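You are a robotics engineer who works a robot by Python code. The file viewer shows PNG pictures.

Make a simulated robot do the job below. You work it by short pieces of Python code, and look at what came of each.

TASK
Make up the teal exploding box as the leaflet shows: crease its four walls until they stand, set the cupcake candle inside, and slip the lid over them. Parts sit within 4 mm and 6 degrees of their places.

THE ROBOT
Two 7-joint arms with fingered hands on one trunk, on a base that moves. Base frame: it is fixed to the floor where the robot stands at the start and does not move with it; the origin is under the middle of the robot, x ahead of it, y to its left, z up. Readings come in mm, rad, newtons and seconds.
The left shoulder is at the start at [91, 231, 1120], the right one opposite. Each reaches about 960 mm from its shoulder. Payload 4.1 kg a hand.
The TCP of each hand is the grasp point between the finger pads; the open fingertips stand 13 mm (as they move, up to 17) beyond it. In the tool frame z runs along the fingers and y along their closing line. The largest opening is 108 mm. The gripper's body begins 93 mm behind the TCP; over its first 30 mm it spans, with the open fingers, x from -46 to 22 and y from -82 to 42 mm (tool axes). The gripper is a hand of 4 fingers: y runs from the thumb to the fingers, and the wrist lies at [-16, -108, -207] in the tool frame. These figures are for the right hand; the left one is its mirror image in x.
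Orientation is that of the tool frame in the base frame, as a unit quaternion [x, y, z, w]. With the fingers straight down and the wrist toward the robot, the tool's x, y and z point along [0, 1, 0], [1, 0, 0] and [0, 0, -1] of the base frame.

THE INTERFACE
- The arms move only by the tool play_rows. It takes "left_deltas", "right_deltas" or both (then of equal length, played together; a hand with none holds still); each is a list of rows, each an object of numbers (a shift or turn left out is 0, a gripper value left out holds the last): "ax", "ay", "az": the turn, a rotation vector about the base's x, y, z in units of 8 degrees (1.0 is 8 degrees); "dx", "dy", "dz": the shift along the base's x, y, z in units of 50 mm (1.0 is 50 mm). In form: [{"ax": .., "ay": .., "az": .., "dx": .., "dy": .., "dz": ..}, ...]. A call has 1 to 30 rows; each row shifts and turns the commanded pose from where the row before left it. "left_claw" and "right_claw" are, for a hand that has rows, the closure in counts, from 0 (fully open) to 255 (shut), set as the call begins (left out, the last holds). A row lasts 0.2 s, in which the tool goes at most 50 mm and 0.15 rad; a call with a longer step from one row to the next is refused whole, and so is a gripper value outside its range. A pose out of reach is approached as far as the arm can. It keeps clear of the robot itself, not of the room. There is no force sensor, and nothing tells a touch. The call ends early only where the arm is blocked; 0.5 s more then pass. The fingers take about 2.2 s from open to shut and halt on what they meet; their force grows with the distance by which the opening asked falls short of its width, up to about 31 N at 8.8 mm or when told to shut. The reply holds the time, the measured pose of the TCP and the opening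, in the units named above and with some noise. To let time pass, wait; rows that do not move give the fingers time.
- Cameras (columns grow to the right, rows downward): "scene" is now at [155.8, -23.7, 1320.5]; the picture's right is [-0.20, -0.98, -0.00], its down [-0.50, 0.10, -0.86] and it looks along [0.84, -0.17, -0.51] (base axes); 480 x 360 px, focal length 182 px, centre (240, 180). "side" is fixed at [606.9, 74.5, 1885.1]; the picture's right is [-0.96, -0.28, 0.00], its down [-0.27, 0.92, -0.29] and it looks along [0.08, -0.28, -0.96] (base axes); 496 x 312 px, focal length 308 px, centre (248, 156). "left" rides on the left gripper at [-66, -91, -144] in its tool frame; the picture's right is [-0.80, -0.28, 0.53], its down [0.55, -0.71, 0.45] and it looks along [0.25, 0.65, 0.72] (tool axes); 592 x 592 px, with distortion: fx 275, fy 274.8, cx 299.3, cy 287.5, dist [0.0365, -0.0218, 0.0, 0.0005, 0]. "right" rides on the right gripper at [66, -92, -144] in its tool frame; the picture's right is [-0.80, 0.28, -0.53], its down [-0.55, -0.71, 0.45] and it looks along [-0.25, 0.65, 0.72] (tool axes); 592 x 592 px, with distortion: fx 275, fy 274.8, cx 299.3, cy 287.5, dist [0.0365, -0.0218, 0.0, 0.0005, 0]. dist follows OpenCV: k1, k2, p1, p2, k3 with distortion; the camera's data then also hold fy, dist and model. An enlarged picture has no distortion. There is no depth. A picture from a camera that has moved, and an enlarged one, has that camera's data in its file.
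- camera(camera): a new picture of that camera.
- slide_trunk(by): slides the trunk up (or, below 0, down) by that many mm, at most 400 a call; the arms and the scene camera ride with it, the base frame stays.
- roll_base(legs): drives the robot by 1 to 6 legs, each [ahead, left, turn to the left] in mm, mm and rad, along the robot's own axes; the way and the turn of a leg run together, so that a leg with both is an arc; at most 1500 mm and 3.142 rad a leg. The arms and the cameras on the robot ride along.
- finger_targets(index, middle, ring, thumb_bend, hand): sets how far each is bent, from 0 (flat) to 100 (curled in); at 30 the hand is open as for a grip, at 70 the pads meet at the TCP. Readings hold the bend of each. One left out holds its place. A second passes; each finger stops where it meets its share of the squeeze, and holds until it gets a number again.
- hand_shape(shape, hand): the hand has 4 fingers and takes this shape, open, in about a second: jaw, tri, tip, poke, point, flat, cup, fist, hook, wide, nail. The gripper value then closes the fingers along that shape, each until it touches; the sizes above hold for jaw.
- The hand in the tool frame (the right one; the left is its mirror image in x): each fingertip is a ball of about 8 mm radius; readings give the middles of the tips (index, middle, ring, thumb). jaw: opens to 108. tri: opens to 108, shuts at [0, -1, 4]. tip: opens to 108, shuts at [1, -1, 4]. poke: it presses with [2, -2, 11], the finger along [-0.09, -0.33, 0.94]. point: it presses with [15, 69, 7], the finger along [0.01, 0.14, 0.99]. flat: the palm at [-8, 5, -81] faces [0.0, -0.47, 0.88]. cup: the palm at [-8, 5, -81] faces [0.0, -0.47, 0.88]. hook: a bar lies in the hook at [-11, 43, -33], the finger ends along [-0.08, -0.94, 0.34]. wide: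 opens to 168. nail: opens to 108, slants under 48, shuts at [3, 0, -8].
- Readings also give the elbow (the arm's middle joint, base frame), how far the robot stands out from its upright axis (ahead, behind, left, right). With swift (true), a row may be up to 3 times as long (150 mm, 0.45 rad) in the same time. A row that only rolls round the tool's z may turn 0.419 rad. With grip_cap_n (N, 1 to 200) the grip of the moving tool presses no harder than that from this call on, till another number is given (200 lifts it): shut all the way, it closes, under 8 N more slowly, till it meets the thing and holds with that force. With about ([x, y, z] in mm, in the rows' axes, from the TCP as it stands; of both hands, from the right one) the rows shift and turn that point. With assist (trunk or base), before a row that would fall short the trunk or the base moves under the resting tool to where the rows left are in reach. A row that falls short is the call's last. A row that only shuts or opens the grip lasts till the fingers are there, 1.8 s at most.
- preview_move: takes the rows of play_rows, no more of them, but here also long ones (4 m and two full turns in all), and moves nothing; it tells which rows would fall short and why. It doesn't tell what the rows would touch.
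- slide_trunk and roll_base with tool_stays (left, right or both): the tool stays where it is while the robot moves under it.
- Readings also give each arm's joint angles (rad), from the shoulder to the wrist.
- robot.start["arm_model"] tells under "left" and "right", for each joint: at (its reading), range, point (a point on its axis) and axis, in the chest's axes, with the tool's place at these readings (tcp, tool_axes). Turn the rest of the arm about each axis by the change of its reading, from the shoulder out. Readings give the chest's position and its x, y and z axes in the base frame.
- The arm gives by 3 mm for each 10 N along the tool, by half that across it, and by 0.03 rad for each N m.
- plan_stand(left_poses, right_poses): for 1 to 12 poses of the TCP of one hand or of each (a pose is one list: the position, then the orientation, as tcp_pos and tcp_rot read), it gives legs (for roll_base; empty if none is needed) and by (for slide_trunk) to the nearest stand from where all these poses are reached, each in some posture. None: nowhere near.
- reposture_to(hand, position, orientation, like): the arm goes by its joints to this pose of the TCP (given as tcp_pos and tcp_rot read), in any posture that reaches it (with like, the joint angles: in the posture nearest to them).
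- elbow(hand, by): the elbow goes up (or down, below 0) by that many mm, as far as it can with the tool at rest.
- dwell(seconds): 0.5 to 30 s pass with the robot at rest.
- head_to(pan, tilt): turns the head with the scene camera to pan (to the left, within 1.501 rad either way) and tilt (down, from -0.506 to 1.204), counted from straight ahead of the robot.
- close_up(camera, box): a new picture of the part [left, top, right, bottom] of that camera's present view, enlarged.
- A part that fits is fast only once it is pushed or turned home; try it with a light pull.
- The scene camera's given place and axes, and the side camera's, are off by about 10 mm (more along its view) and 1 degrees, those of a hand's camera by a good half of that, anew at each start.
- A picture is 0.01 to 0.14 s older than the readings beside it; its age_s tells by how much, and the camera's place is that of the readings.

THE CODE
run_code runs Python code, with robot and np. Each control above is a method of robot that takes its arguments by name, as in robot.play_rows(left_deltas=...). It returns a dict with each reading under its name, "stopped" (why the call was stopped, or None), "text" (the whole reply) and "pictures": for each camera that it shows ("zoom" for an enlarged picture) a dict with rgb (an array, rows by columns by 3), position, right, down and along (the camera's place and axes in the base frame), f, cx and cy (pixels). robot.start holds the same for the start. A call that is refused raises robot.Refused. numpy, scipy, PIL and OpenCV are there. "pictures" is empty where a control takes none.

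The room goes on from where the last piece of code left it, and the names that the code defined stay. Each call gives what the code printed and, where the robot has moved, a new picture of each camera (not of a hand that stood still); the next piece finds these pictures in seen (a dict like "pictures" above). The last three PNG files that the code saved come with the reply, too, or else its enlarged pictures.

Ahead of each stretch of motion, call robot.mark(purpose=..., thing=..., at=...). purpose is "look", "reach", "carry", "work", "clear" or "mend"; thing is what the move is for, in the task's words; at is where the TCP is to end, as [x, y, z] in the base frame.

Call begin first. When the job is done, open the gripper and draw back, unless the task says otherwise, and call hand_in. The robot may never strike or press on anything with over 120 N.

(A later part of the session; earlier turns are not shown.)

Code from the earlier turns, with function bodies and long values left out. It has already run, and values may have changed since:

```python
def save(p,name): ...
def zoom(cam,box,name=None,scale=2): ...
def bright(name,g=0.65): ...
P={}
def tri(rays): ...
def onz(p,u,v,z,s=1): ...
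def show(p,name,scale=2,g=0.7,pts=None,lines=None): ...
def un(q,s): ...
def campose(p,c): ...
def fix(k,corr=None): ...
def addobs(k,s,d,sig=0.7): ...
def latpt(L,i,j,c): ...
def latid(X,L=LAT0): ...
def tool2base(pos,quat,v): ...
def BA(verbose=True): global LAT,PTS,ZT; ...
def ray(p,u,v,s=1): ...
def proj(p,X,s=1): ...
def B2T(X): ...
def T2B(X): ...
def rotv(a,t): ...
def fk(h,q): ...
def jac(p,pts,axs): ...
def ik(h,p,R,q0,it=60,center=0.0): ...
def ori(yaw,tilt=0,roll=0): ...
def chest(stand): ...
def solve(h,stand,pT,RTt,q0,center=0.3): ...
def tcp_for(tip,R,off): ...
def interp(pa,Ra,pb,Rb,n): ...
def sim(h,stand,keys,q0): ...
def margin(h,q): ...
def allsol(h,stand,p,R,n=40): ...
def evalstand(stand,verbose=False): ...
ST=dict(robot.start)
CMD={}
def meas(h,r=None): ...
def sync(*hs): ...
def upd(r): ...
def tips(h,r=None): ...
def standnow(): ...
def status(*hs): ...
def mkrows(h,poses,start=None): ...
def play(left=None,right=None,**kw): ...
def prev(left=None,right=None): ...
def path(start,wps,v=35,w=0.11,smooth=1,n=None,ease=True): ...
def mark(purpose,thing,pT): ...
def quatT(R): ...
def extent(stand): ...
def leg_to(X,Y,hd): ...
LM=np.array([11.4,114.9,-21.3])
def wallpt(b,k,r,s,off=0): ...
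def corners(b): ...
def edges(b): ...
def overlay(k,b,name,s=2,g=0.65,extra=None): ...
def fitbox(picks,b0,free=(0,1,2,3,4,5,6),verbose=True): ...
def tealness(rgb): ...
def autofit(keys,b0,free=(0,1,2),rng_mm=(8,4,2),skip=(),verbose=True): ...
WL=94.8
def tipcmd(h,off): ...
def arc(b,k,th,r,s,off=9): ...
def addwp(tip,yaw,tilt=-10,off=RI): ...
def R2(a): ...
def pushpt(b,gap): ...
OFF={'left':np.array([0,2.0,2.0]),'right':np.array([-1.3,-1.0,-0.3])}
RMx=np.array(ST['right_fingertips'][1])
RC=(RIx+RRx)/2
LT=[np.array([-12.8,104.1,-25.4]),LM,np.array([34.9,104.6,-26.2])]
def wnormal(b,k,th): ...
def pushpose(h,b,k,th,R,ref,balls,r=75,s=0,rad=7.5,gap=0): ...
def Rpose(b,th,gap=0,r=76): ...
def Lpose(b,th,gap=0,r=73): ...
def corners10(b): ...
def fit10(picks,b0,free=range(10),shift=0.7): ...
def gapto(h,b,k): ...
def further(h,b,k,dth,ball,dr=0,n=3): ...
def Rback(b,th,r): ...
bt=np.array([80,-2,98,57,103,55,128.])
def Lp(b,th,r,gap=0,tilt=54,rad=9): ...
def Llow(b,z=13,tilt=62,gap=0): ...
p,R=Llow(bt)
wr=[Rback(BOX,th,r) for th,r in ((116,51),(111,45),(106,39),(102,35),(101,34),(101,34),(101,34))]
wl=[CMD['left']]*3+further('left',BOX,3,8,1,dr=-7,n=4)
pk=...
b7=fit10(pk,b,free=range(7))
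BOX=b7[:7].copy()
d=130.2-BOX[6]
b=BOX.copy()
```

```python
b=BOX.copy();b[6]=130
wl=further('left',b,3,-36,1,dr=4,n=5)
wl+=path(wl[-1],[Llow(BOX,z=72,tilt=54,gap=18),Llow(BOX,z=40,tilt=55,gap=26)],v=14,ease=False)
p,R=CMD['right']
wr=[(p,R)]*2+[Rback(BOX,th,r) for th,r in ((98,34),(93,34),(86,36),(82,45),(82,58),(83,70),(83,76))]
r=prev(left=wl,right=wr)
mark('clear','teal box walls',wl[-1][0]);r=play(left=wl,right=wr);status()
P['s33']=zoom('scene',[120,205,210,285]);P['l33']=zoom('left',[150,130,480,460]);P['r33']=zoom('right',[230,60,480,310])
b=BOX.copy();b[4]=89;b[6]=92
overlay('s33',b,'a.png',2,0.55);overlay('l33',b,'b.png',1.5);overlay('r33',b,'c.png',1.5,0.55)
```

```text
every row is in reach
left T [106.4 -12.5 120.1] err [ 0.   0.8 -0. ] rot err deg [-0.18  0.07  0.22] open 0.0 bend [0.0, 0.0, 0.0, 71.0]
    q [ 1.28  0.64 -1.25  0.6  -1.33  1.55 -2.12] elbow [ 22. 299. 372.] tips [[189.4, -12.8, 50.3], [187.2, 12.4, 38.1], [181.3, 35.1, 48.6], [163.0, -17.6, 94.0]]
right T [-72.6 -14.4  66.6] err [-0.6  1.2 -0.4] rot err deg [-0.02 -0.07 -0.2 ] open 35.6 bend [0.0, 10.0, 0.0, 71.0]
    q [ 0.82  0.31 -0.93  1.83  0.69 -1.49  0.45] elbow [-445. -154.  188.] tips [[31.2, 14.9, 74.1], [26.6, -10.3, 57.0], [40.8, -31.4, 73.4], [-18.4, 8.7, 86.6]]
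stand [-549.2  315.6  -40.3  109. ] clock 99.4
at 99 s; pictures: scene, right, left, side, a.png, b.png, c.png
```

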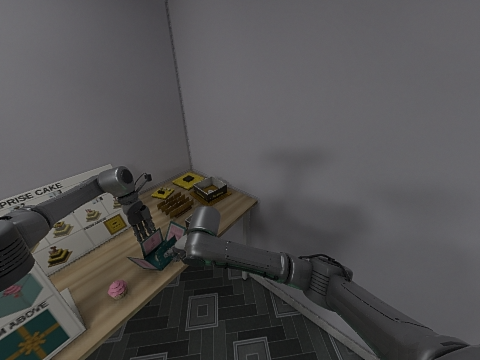

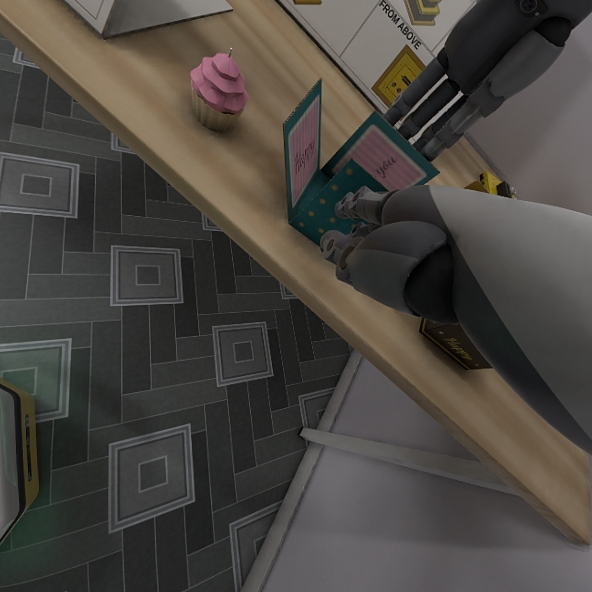

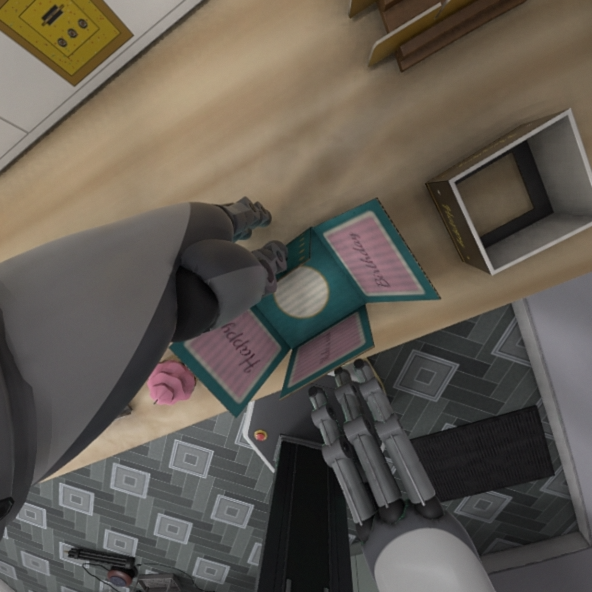

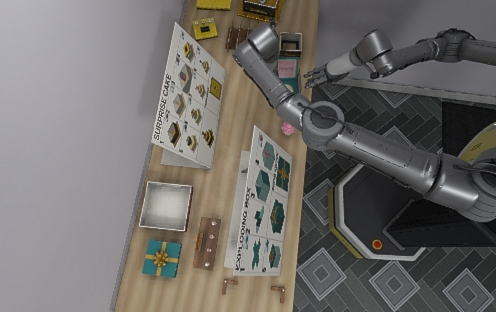

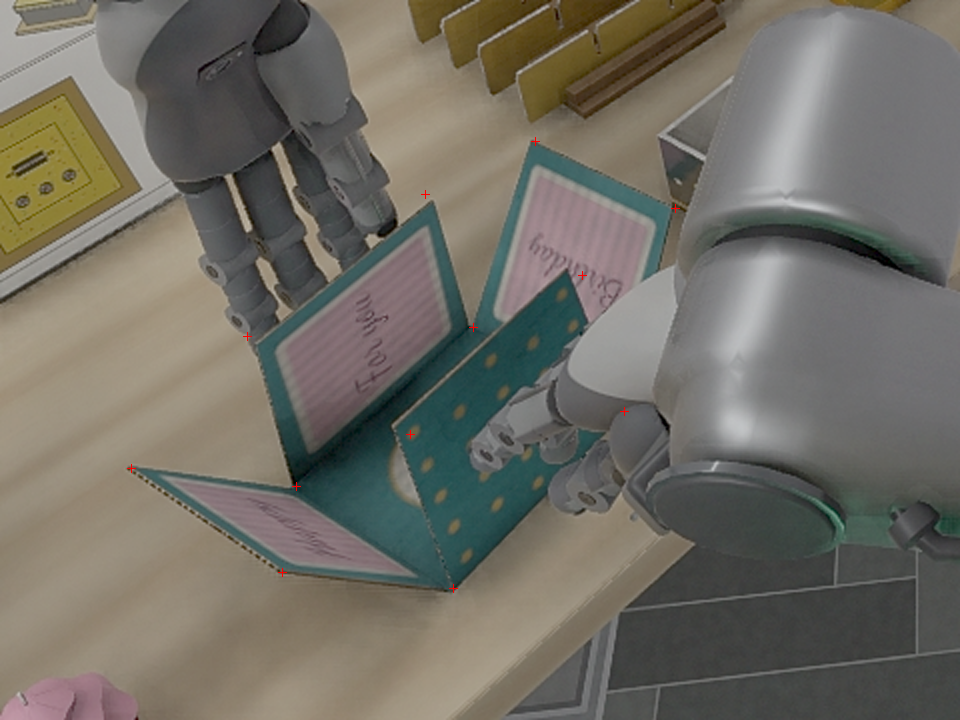

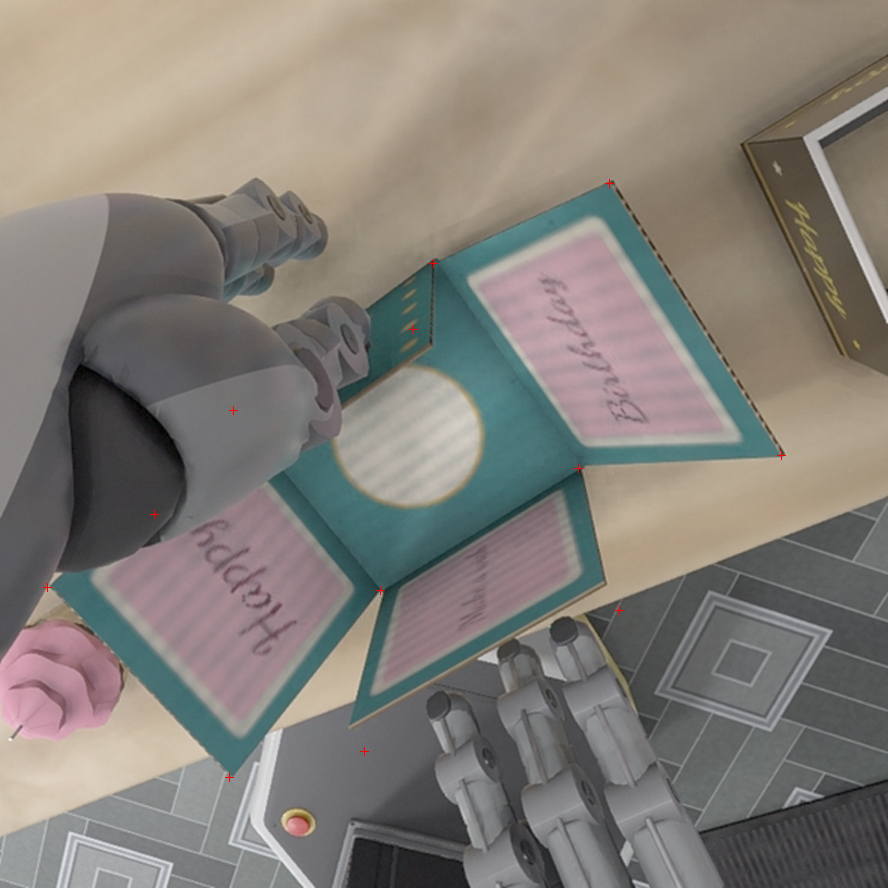

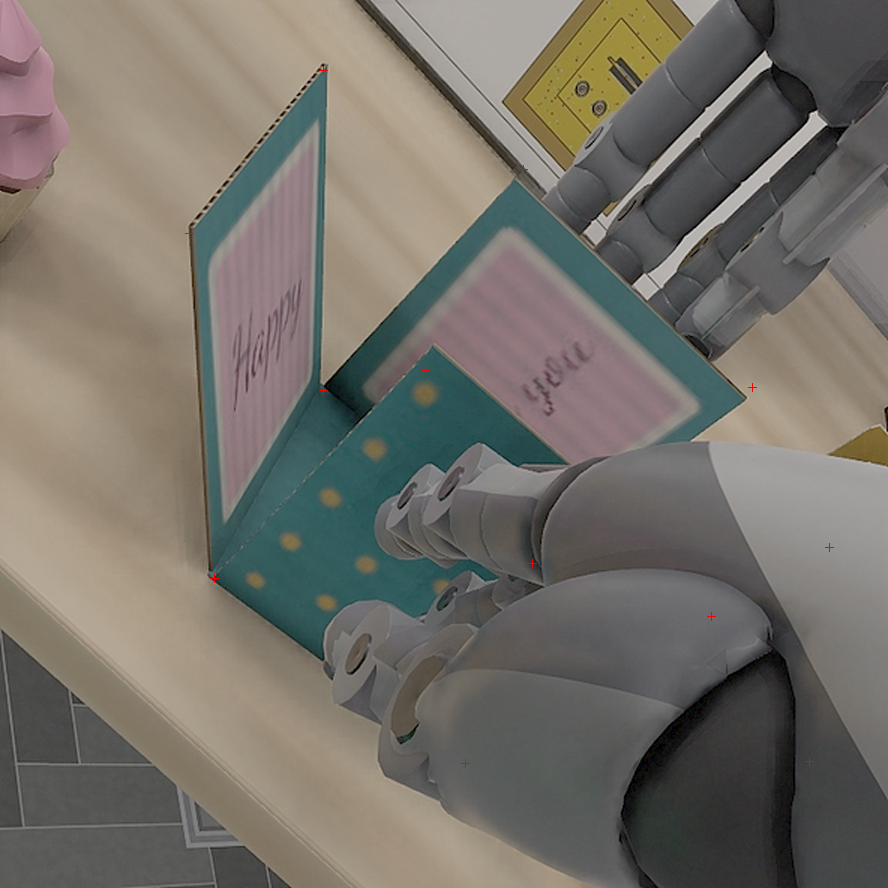

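```python
pk=[('s33',2,{'H+':(281,572),'H-':(127,467),'HM':(451,592),'FH':(294,486),'M-':(392,426),'M+':(567,269),'B+':(533,141),'B-':(672,206),'F+':(256,343),'F-':(433,201),'BF':(470,326)}),
('l33',1.5,{'B+':(611,182),'B-':(784,454),'BF':(436,260),'MB':(581,466),'M+':(605,582),'M-':(350,727),'F-':(431,345),'H+':(232,776),'HM':(382,589),'H-':(50,584)}),
('r33',1.5,{'H+':(192,226),'H-':(325,65),'HM':(211,576),'FH':(323,386),'M-':(434,346),'F+':(516,178),'F-':(746,397)})]
b7=fit10(pk,b,free=range(7));BOX=b7[:7].copy();print(gapto('right',BOX,1),gapto('left',BOX,3))
print([(t-wallpt(BOX,3,0,0))@wnormal(BOX,3,BOX[6]) for t in tips('left')])
```

```text
box [104.2   0.4  99.   57.   94.2  55.   95.9   0.    0.    0. ] sd [0.6 0.5 0.1 0.2 0.2 0.3 0.2] 
   res [-0.2 -0.5  0.8  0.1 -0.2 -1.6  0.   0.   0.3 -0.1 -0.7 -0.3 -0.4  0.3  0.1  1.1 -0.1  0.2 -0.  -0.2  0.8  0.6  0.2 -0.3 -0.2 -0.1 -0.2  0.4 -0.3  0.   0.1
  0.3 -0.1  0.3  0.1  0.2 -0.1 -0.3  0.1 -0.5  0.   0.2 -0.3  0.6 -0.2  0.4  0.8 -0.5 -0.1  0.4 -0.1 -0.4 -0.  -0.2  0.3  0.1]
([np.float64(26.1), np.float64(33.3), np.float64(23.8)], [np.float64(72.2), np.float64(54.4), np.float64(71.7)]) ([np.float64(37.8), np.float64(38.4), np.float64(37.2)], [np.float64(46.5), np.float64(34.1), np.float64(44.8)])
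[np.float64(37.82368398612723), np.float64(38.37227621749479), np.float64(37.241170085338844), np.float64(15.646374753360815)]
at 99 s; pictures: none, as the robot has not moved
```

```python
b=BOX.copy()
def Rin(b,th,r,gap=0,tilt=18):
    R=ori(b[2]-90,tilt);return tcp_for(arc(b,1,th,r,0,-9-gap)-OFF['right'],R,RMx),R
def Lin(b,th,r,gap=0,tilt=50):
    R=ori(b[2]-90,tilt);return tcp_for(arc(b,3,th,r,0,-10-gap)-OFF['left'],R,LM),R
def up(pz,dz,dx=0): return (pz[0]+[dx,0,dz],pz[1])
a=Lin(b,96,78,5)
wl=path(CMD['left'],[Llow(b,z=108,tilt=51,gap=18),up(a,36,8),up(a,22),a],v=22,smooth=0.4)
a=Rin(b,94,82,5)
wr=path(CMD['right'],[up(a,28,-42),up(a,30,-6),up(a,18),a],n=len(wl),smooth=0.4)
fs=[0,0.2,0.45,0.7,0.9,1]
wl2=[Lin(b,96-f*33,78) for f in fs];wr2=[Rin(b,94-f*28,82-3*f) for f in fs]
print([(x[0]+x[1]@LM).round().tolist() for x in wl+wl2]);print([(x[0]+x[1]@RMx).round().tolist() for x in wr+wr2])
r=prev(left=wl+wl2,right=wr+wr2)
if 'every row' in r['text']:
    mark('mend','teal box walls',wl2[-1][0]);r=play(left=wl+wl2,right=wr+wr2);status()
P['s34']=zoom('scene',[120,205,210,285]);P['l34']=zoom('left',[150,130,520,500]);P['r34']=zoom('right',[230,60,480,310])
b=BOX.copy();b[4]=66;b[6]=63
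overlay('s34',b,'a.png',2,0.55);overlay('l34',b,'b.png',1.5);overlay('r34',b,'c.png',1.5,0.55)
```

```text
[[186.0, 11.0, 49.0], [184.0, 11.0, 69.0], [181.0, 11.0, 90.0], [174.0, 9.0, 106.0], [157.0, 6.0, 108.0], [140.0, 3.0, 108.0], [131.0, 3.0, 93.0], [130.0, 3.0, 80.0], [130.0, 3.0, 74.0], [135.0, 3.0, 75.0], [144.0, 5.0, 76.0], [155.0, 6.0, 77.0], [166.0, 8.0, 76.0], [175.0, 10.0, 74.0], [179.0, 10.0, 72.0]]
[[29.0, -9.0, 65.0], [31.0, -7.0, 79.0], [32.0, -5.0, 93.0], [36.0, -4.0, 104.0], [49.0, -3.0, 110.0], [65.0, -3.0, 109.0], [75.0, -3.0, 99.0], [76.0, -3.0, 87.0], [76.0, -3.0, 81.0], [71.0, -4.0, 82.0], [64.0, -5.0, 82.0], [54.0, -7.0, 82.0], [44.0, -8.0, 80.0], [37.0, -10.0, 78.0], [33.0, -10.0, 76.0]]
every row is in reach
left T [ 89.9 -14.3 148.8] err [-1.8  0.8  2.2] rot err deg [-0.16  0.3   0.  ] open 0.0 bend [0.0, 0.0, 0.0, 71.0]
    q [ 1.31  0.72 -1.26  0.81 -1.38  1.53 -1.96] elbow [ 33. 320. 397.] tips [[178.4, -14.0, 86.1], [177.3, 11.4, 74.0], [170.6, 34.0, 84.4], [148.4, -19.3, 127.4]]
right T [-65.5 -16.3  98.4] err [-1.3 -0.7 -0.2] rot err deg [ 0.02 -0.05  0.04] open 35.6 bend [0.0, 10.0, 0.0, 71.0]
    q [ 0.98  0.31 -0.95  1.75  0.87 -1.59  0.5 ] elbow [-410. -164.  232.] tips [[38.1, 13.5, 91.0], [31.6, -11.1, 76.1], [47.9, -32.9, 89.9], [-9.2, 7.4, 110.3]]
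stand [-549.2  315.6  -40.3  111.1] clock 102.7
at 103 s; pictures: scene, right, left, side, a.png, b.png, c.png
```

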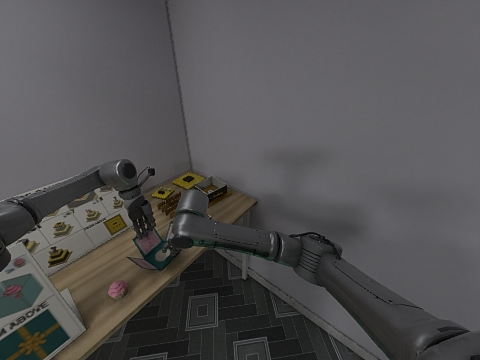

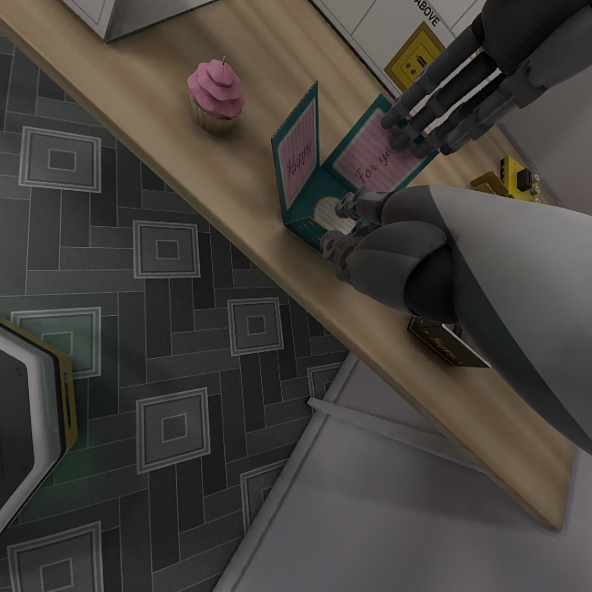

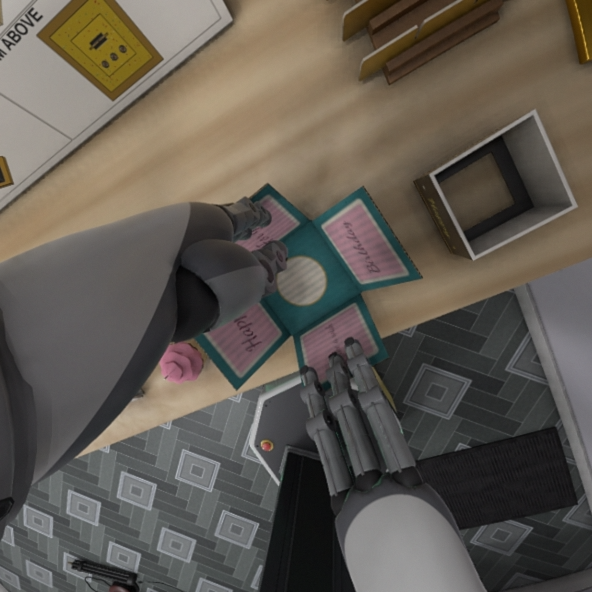

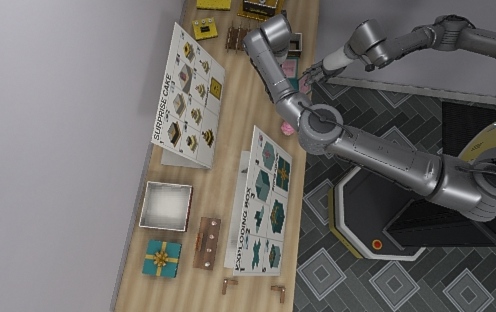

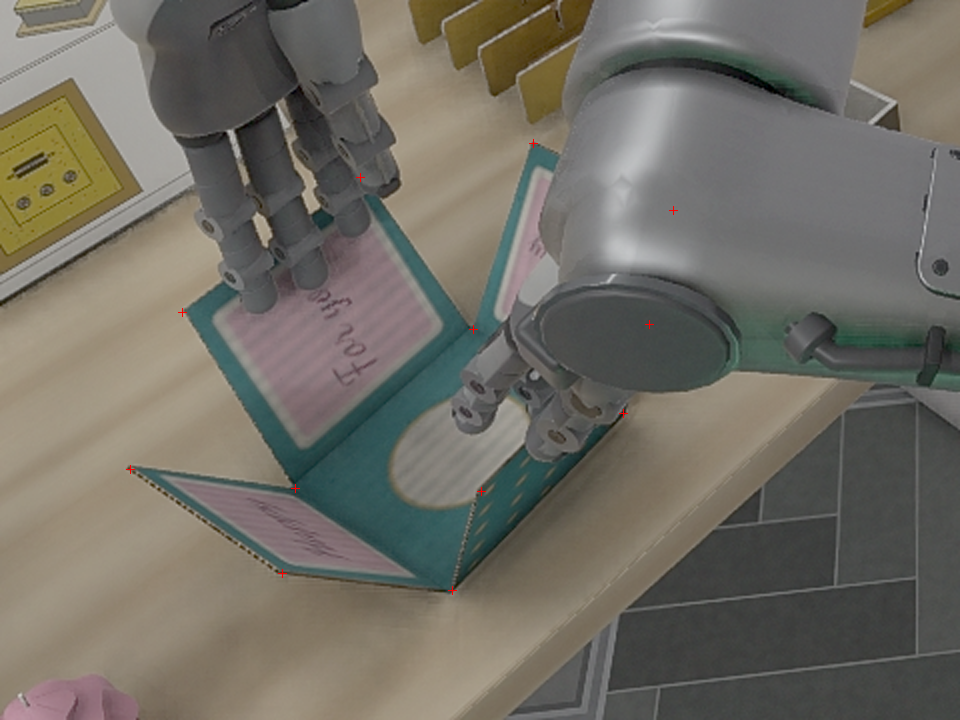

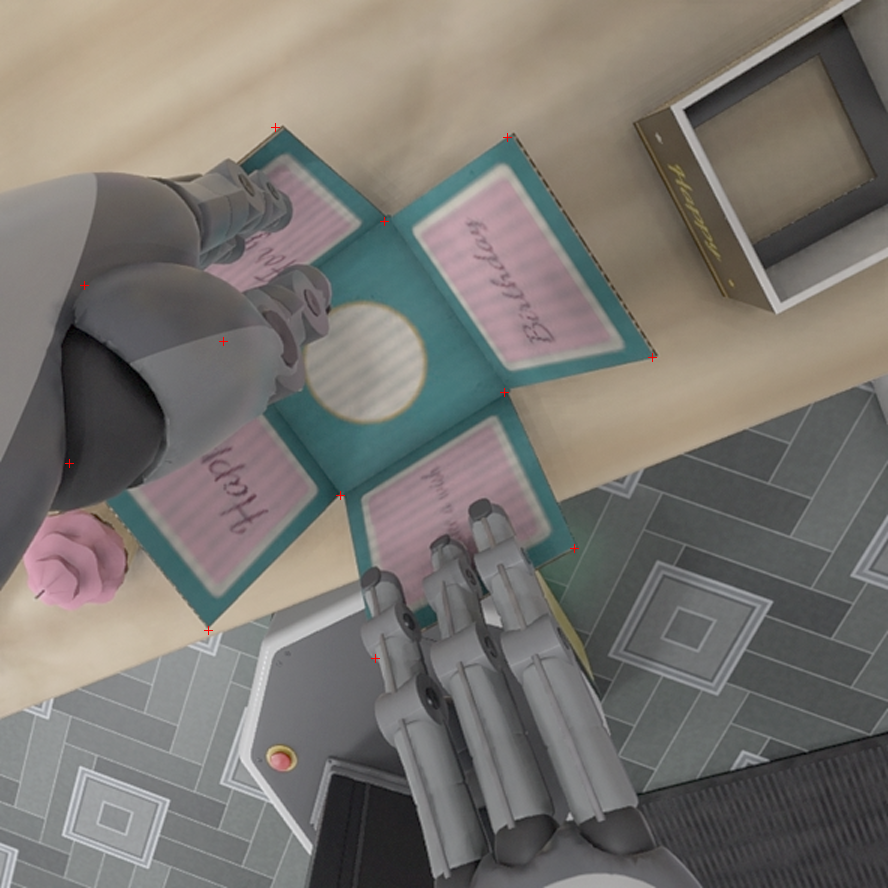

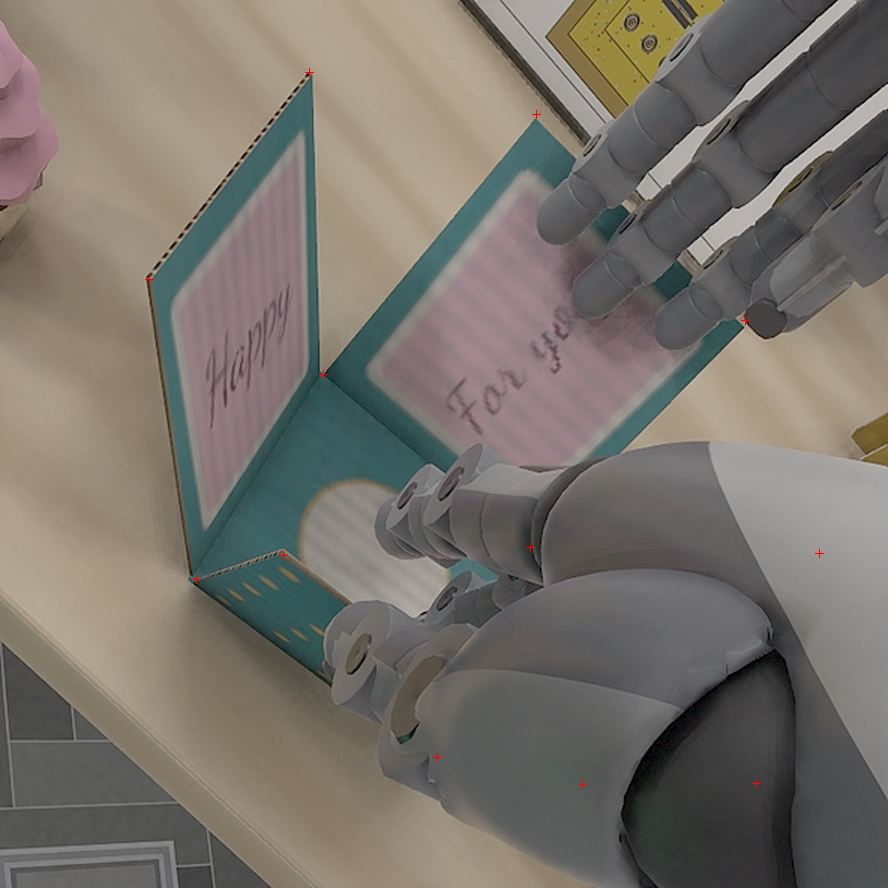

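```python
b=BOX.copy()
fs=[1]*5+[0.85,0.6,0.35,0.12]
wl=[Lin(b,96-f*33,78) for f in fs]+[Lin(b,96,78,2),Lin(b,96,79,5)];wr=[Rin(b,94-f*28,82-3*f) for f in fs]+[Rin(b,94,83,3),Rin(b,94,85,7)]
mark('mend','teal box walls',wl[-1][0]);r=play(left=wl,right=wr);status()
P['s35']=zoom('scene',[120,205,210,285]);P['l35']=zoom('left',[150,100,450,420]);P['r35']=zoom('right',[230,60,480,310])
b=BOX.copy();b[4]=92;b[6]=92
overlay('s35',b,'a.png',2,0.55);overlay('l35',b,'b.png',1.5);overlay('r35',b,'c.png',1.5,0.55)
```

```text
left T [ 43.9 -23.5 153.2] err [ 1.2 -0.6  3.7] rot err deg [-0.16  0.16  0.01] open 0.0 bend [0.0, 0.0, 0.0, 71.0]
    q [ 1.3   0.75 -1.26  1.01 -1.39  1.5  -1.8 ] elbow [ 38. 332. 396.] tips [[132.5, -23.2, 90.7], [131.4, 2.2, 78.7], [124.8, 24.8, 89.0], [102.5, -28.5, 131.9]]
right T [-23.   -6.8 105.3] err [-4.   1.6 -1.1] rot err deg [-0.17 -0.05 -0.1 ] open 35.6 bend [0.0, 10.0, 0.0, 71.0]
    q [ 1.06  0.23 -0.95  1.58  0.89 -1.55  0.46] elbow [-375. -141.  255.] tips [[80.7, 22.7, 97.8], [74.1, -1.9, 83.0], [90.3, -23.7, 96.8], [33.4, 16.8, 117.1]]
stand [-549.2  315.6  -40.3  111.1] clock 105.4
at 105 s; pictures: scene, right, left, side, a.png, b.png, c.png
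```

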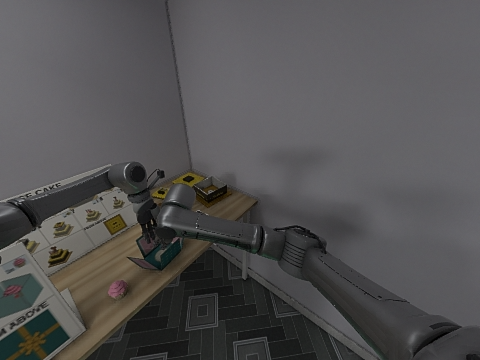

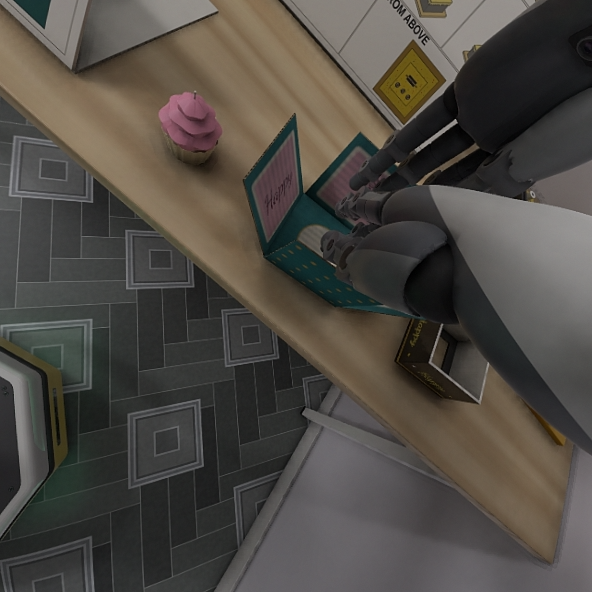

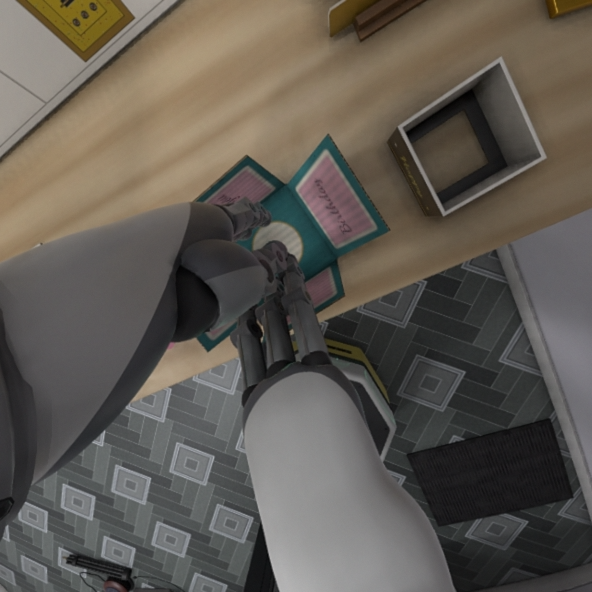

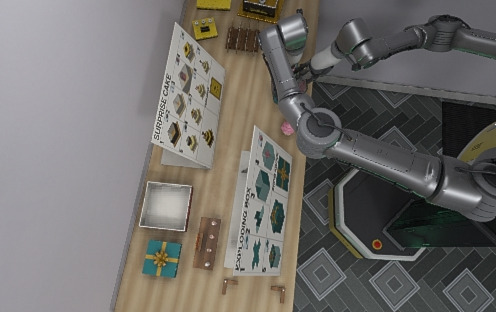

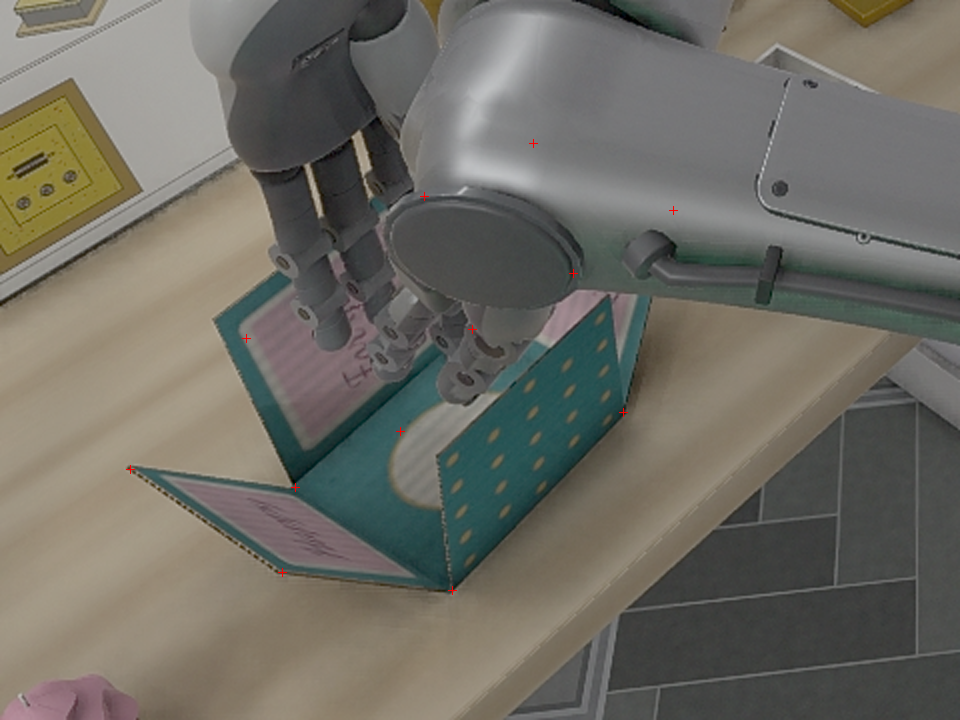

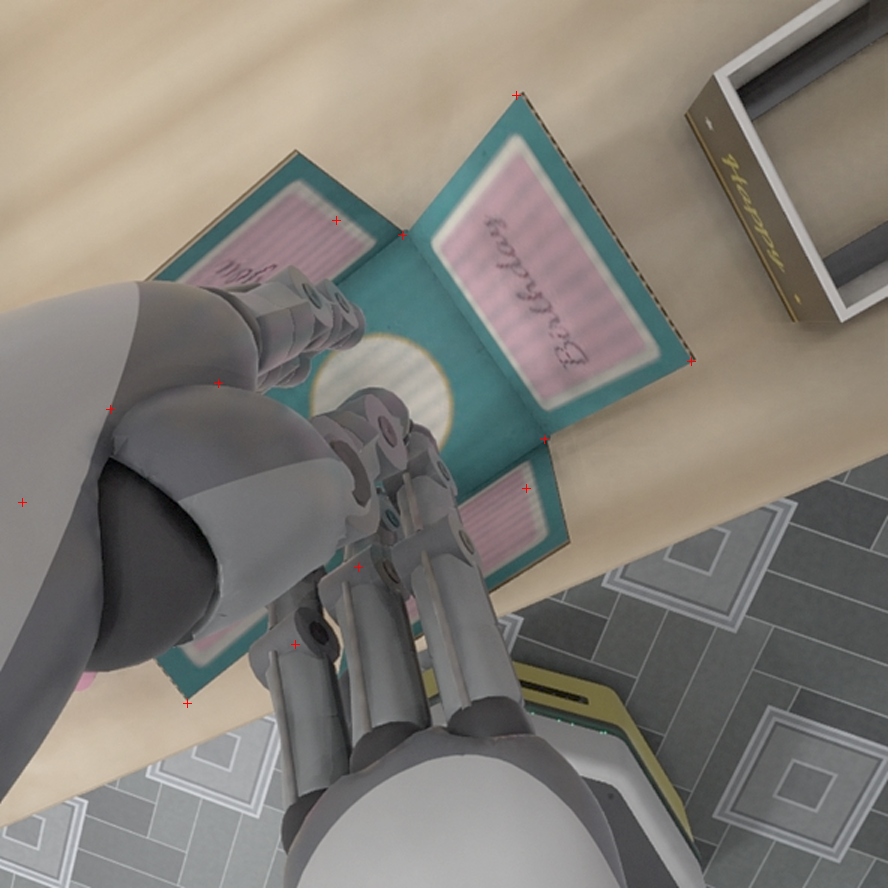

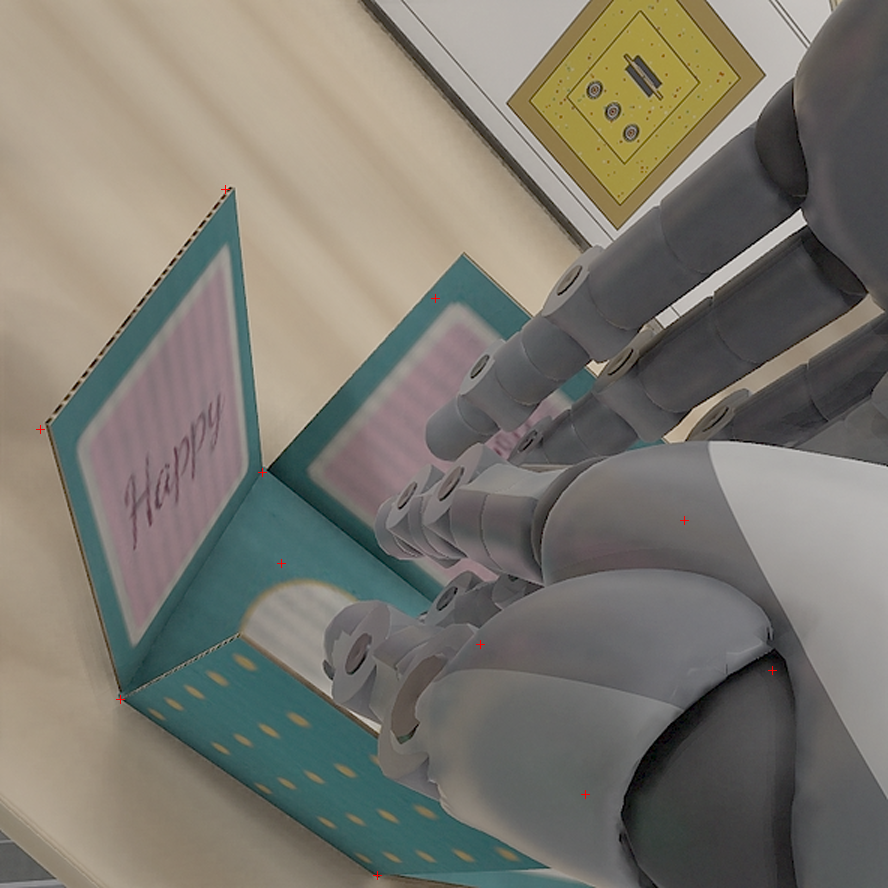

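```python
pk=[('s35',2,{'H+':(281,572),'H-':(127,467),'HM':(451,592),'FH':(294,486),'M-':(437,456),'M+':(610,294),'F+':(215,319),'MB':(623,410)}),
('l35',1.5,{'B+':(522,93),'B-':(694,358),'BF':(407,232),'MB':(549,438),'M+':(570,542),'F-':(296,151),'H+':(188,700)}),
('r35',1.5,{'H+':(47,425),'H-':(232,188),'HM':(122,696),'FH':(266,471),'M-':(239,637),'F+':(465,252),'MB':(378,877)})]
b7=fit10(pk,b,free=range(7));BOX=b7[:7].copy()
```

```text
box [104.8  -0.2  98.7  56.9  79.3  55.2  79.2   0.    0.    0. ] sd [0.6 0.5 0.1 0.2 0.2 0.4 0.3] 
   res [-0.4 -0.2  1.2 -0.  -0.3 -1.3  0.5 -0.1  0.2  0.  -0.4  0.1 -0.   0.1 -0.   1.1  0.  -0.1  0.3  0.7 -0.5  0.1 -1.  -0.1 -0.   0.   0.1 -0.1  0.2 -0.2 -0.4
  0.2 -0.3 -0.   0.4  0.3 -0.1  0.1  0.1  0.  -0.   0.   0.2 -0.8]
at 105 s; pictures: none, as the robot has not moved
```

```python
b=BOX.copy()
def Le(b,th,gap=0,tilt=54,dz=-22):
    R=ori(b[2]-90,tilt);e=arc(b,3,th,WL,0,0);u=wnormal(b,3,90)
    return tcp_for(e+u*(10+gap)+[0,0,dz]-OFF['left'],R,LM),R
a=Le(b,79,7)
wl=path(CMD['left'],[up(CMD['left'],28,6),up(a,36,-12),up(a,28,2),a],v=22,smooth=0.4)
a=Rback(b,73,78)
wr=path(CMD['right'],[up(CMD['right'],24,-4),(tcp_for([20,-12,108],ori(b[2]-90,13),RMx),ori(b[2]-90,13)),up(a,25,-6),a],n=len(wl),smooth=0.4)
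wl2=[Le(b,x) for x in (80,86,90,92)];wr2=[Rback(b,x,78) for x in (80,86,90,92)]
print([(x[0]+x[1]@LM).round().tolist() for x in wl+wl2]);print([(x[0]+x[1]@RMx).round().tolist() for x in wr+wr2]);print([(x[0]+x[1]@RC).round().tolist() for x in wr+wr2])
r=prev(left=wl+wl2,right=wr+wr2)
```

```text
[[132.0, 2.0, 84.0], [137.0, 3.0, 101.0], [151.0, 5.0, 104.0], [167.0, 9.0, 105.0], [182.0, 10.0, 101.0], [189.0, 11.0, 88.0], [189.0, 11.0, 75.0], [188.0, 11.0, 69.0], [180.0, 9.0, 70.0], [170.0, 8.0, 71.0], [163.0, 7.0, 71.0], [160.0, 6.0, 71.0]]
[[77.0, -3.0, 95.0], [66.0, -4.0, 107.0], [46.0, -8.0, 108.0], [27.0, -11.0, 106.0], [15.0, -12.0, 95.0], [12.0, -11.0, 77.0], [14.0, -11.0, 62.0], [16.0, -11.0, 56.0], [25.0, -10.0, 59.0], [32.0, -9.0, 61.0], [38.0, -8.0, 62.0], [40.0, -8.0, 63.0]]
[[88.0, -3.0, 110.0], [76.0, -4.0, 121.0], [56.0, -8.0, 123.0], [36.0, -11.0, 122.0], [24.0, -12.0, 111.0], [21.0, -12.0, 93.0], [23.0, -12.0, 78.0], [25.0, -12.0, 72.0], [33.0, -10.0, 75.0], [41.0, -9.0, 78.0], [47.0, -8.0, 78.0], [49.0, -8.0, 79.0]]
every row is in reach
at 105 s; pictures: scene, side
```

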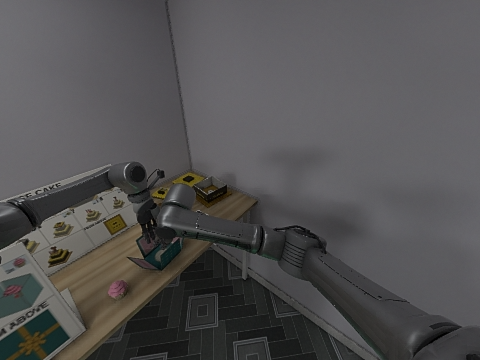

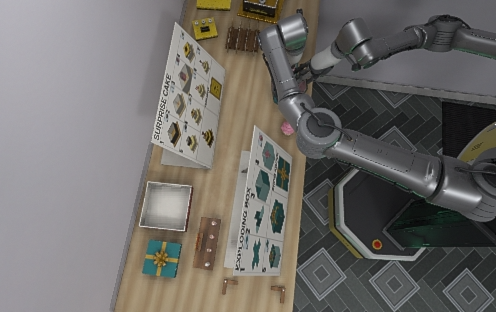

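```python
mark('work','teal box walls',wl2[-1][0]);r=play(left=wl+wl2,right=wr+wr2);status()
P['s36']=zoom('scene',[120,205,210,285]);overlay('s36',BOX*[1,1,1,1,0,1,0]+[0,0,0,0,92,0,92],'c.png',2,0.55)
wl=[Le(b,x) for x in (90,86,82)]+[Le(b,79,3)];wr=[Rback(b,x,78) for x in (90,86,81,76)]
r=play(left=wl,right=wr)
P['s37']=zoom('scene',[120,205,210,285]);P['l37']=zoom('left',[150,130,480,460])
overlay('s37',BOX,'a.png',2,0.55);overlay('l37',BOX,'b.png',1.5)
```

```text
left T [ 79.1 -17.4 154.1] err [1.1 0.4 2.7] rot err deg [-0.3  -0.43 -0.08] open 0.0 bend [0.0, 0.0, 0.0, 71.0]
    q [ 1.3   0.71 -1.24  0.81 -1.34  1.55 -1.97] elbow [ 32. 319. 392.] tips [[163.9, -18.6, 86.5], [162.3, 6.6, 74.2], [156.5, 29.4, 84.6], [136.3, -23.2, 129.5]]
right T [-59.3 -10.9  70.5] err [-0.1  1.8 -0.7] rot err deg [-0.29  0.01 -0.15] open 35.6 bend [0.0, 10.0, 0.0, 71.0]
    q [ 0.88  0.33 -0.97  1.79  0.72 -1.45  0.49] elbow [-437. -160.  206.] tips [[44.6, 17.8, 77.8], [39.9, -6.4, 61.8], [54.0, -28.6, 77.3], [-5.0, 12.0, 90.4]]
stand [-549.2  315.6  -40.3  111.1] clock 108.1
at 109 s; pictures: scene, right, left, side, c.png, a.png, b.png
```

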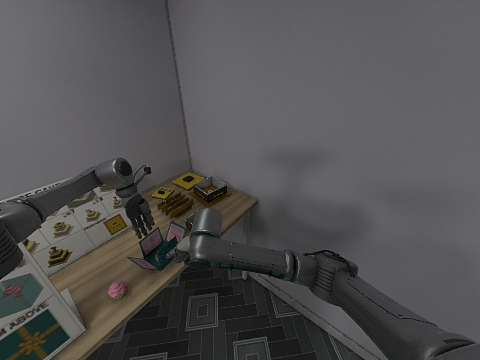

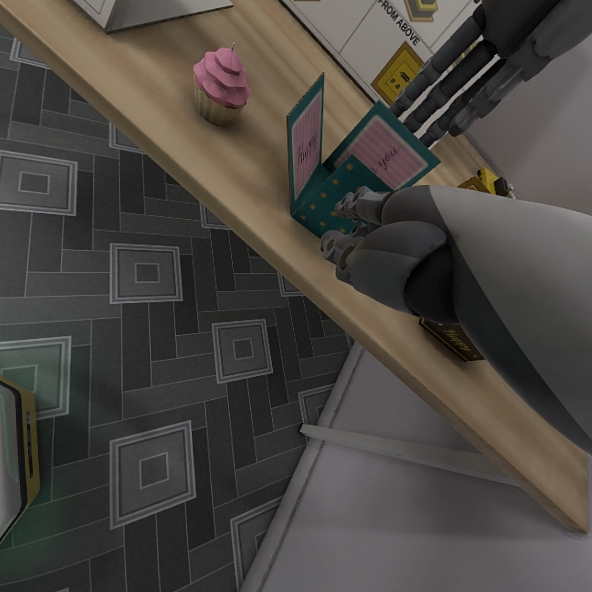

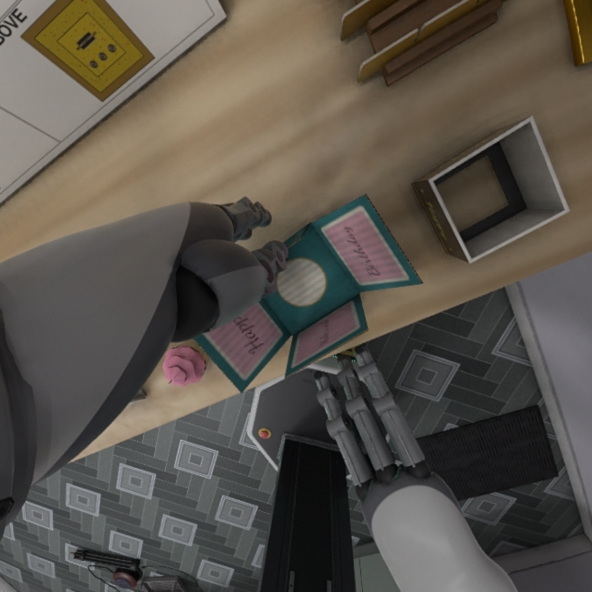

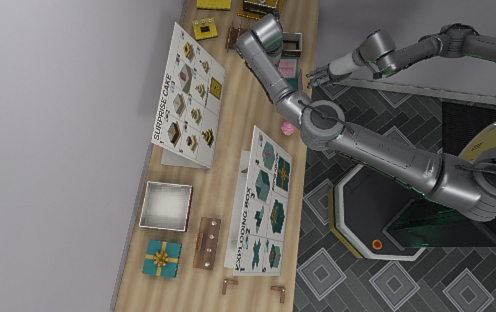

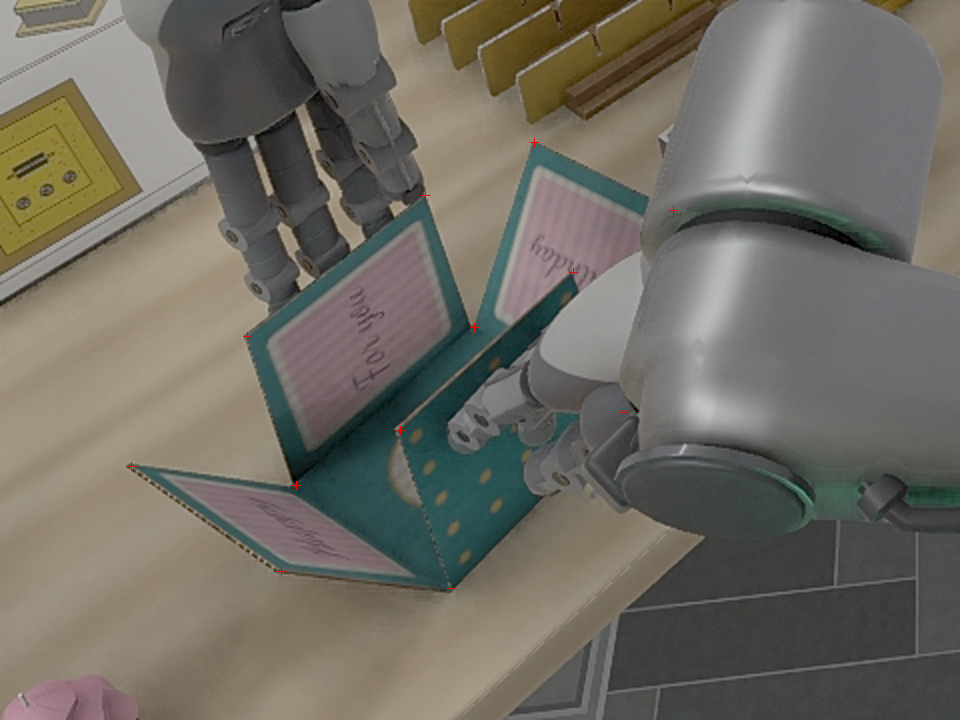

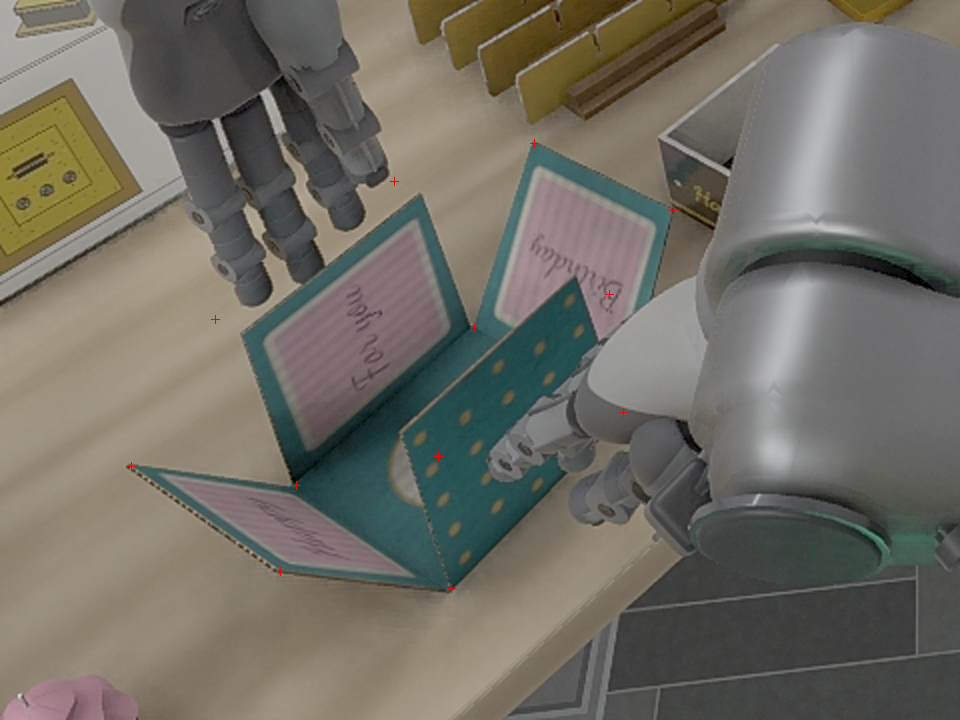

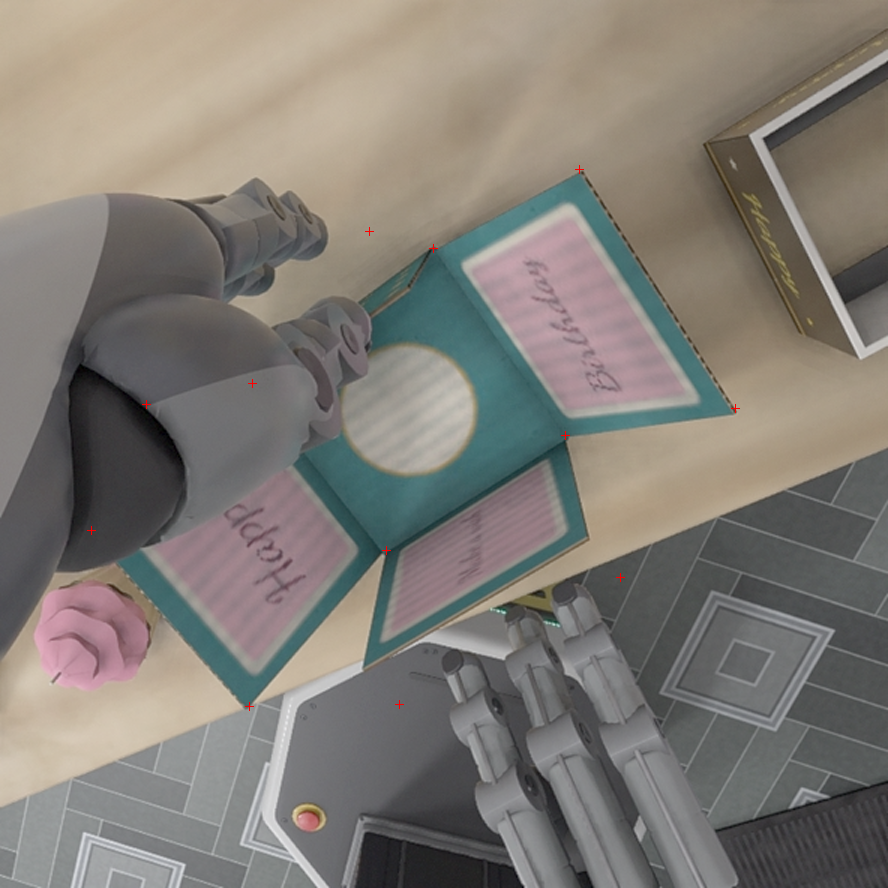

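```python
pk=[('s37',2,{'H+':(281,572),'H-':(127,467),'HM':(451,592),'FH':(294,486),'M-':(401,433),'M+':(576,276),'F+':(242,334),'F-':(420,193),'B+':(533,141),'B-':(672,208),'BF':(471,327)}),
('l37',1.5,{'B+':(582,172),'B-':(736,411),'BF':(434,248),'MB':(566,438),'M+':(588,538),'M-':(363,668),'F-':(410,287),'H+':(248,708),'HM':(385,552)})]
b7=fit10(pk,BOX,free=range(7));BOX=b7[:7].copy()
```

```text
box [104.5   0.3  98.6  56.8  90.8  55.1  90.6   0.    0.    0. ] sd [0.6 0.5 0.1 0.2 0.3 0.3 0.3] 
   res [-1.2  0.   0.5  0.  -0.9 -1.2  0.1 -0.2  0.  -0.2 -0.5 -0.6 -0.2 -0.1  0.1  0.1  0.3  0.8  0.3  1.1  0.9  0.3 -0.4 -0.1 -0.3 -0.1 -0.1  0.8 -0.2 -0.4  0.3
 -0.3  0.7  0.5 -0.5  0.3  0.3 -0.1  0.2 -0.5]
at 109 s; pictures: none, as the robot has not moved
```

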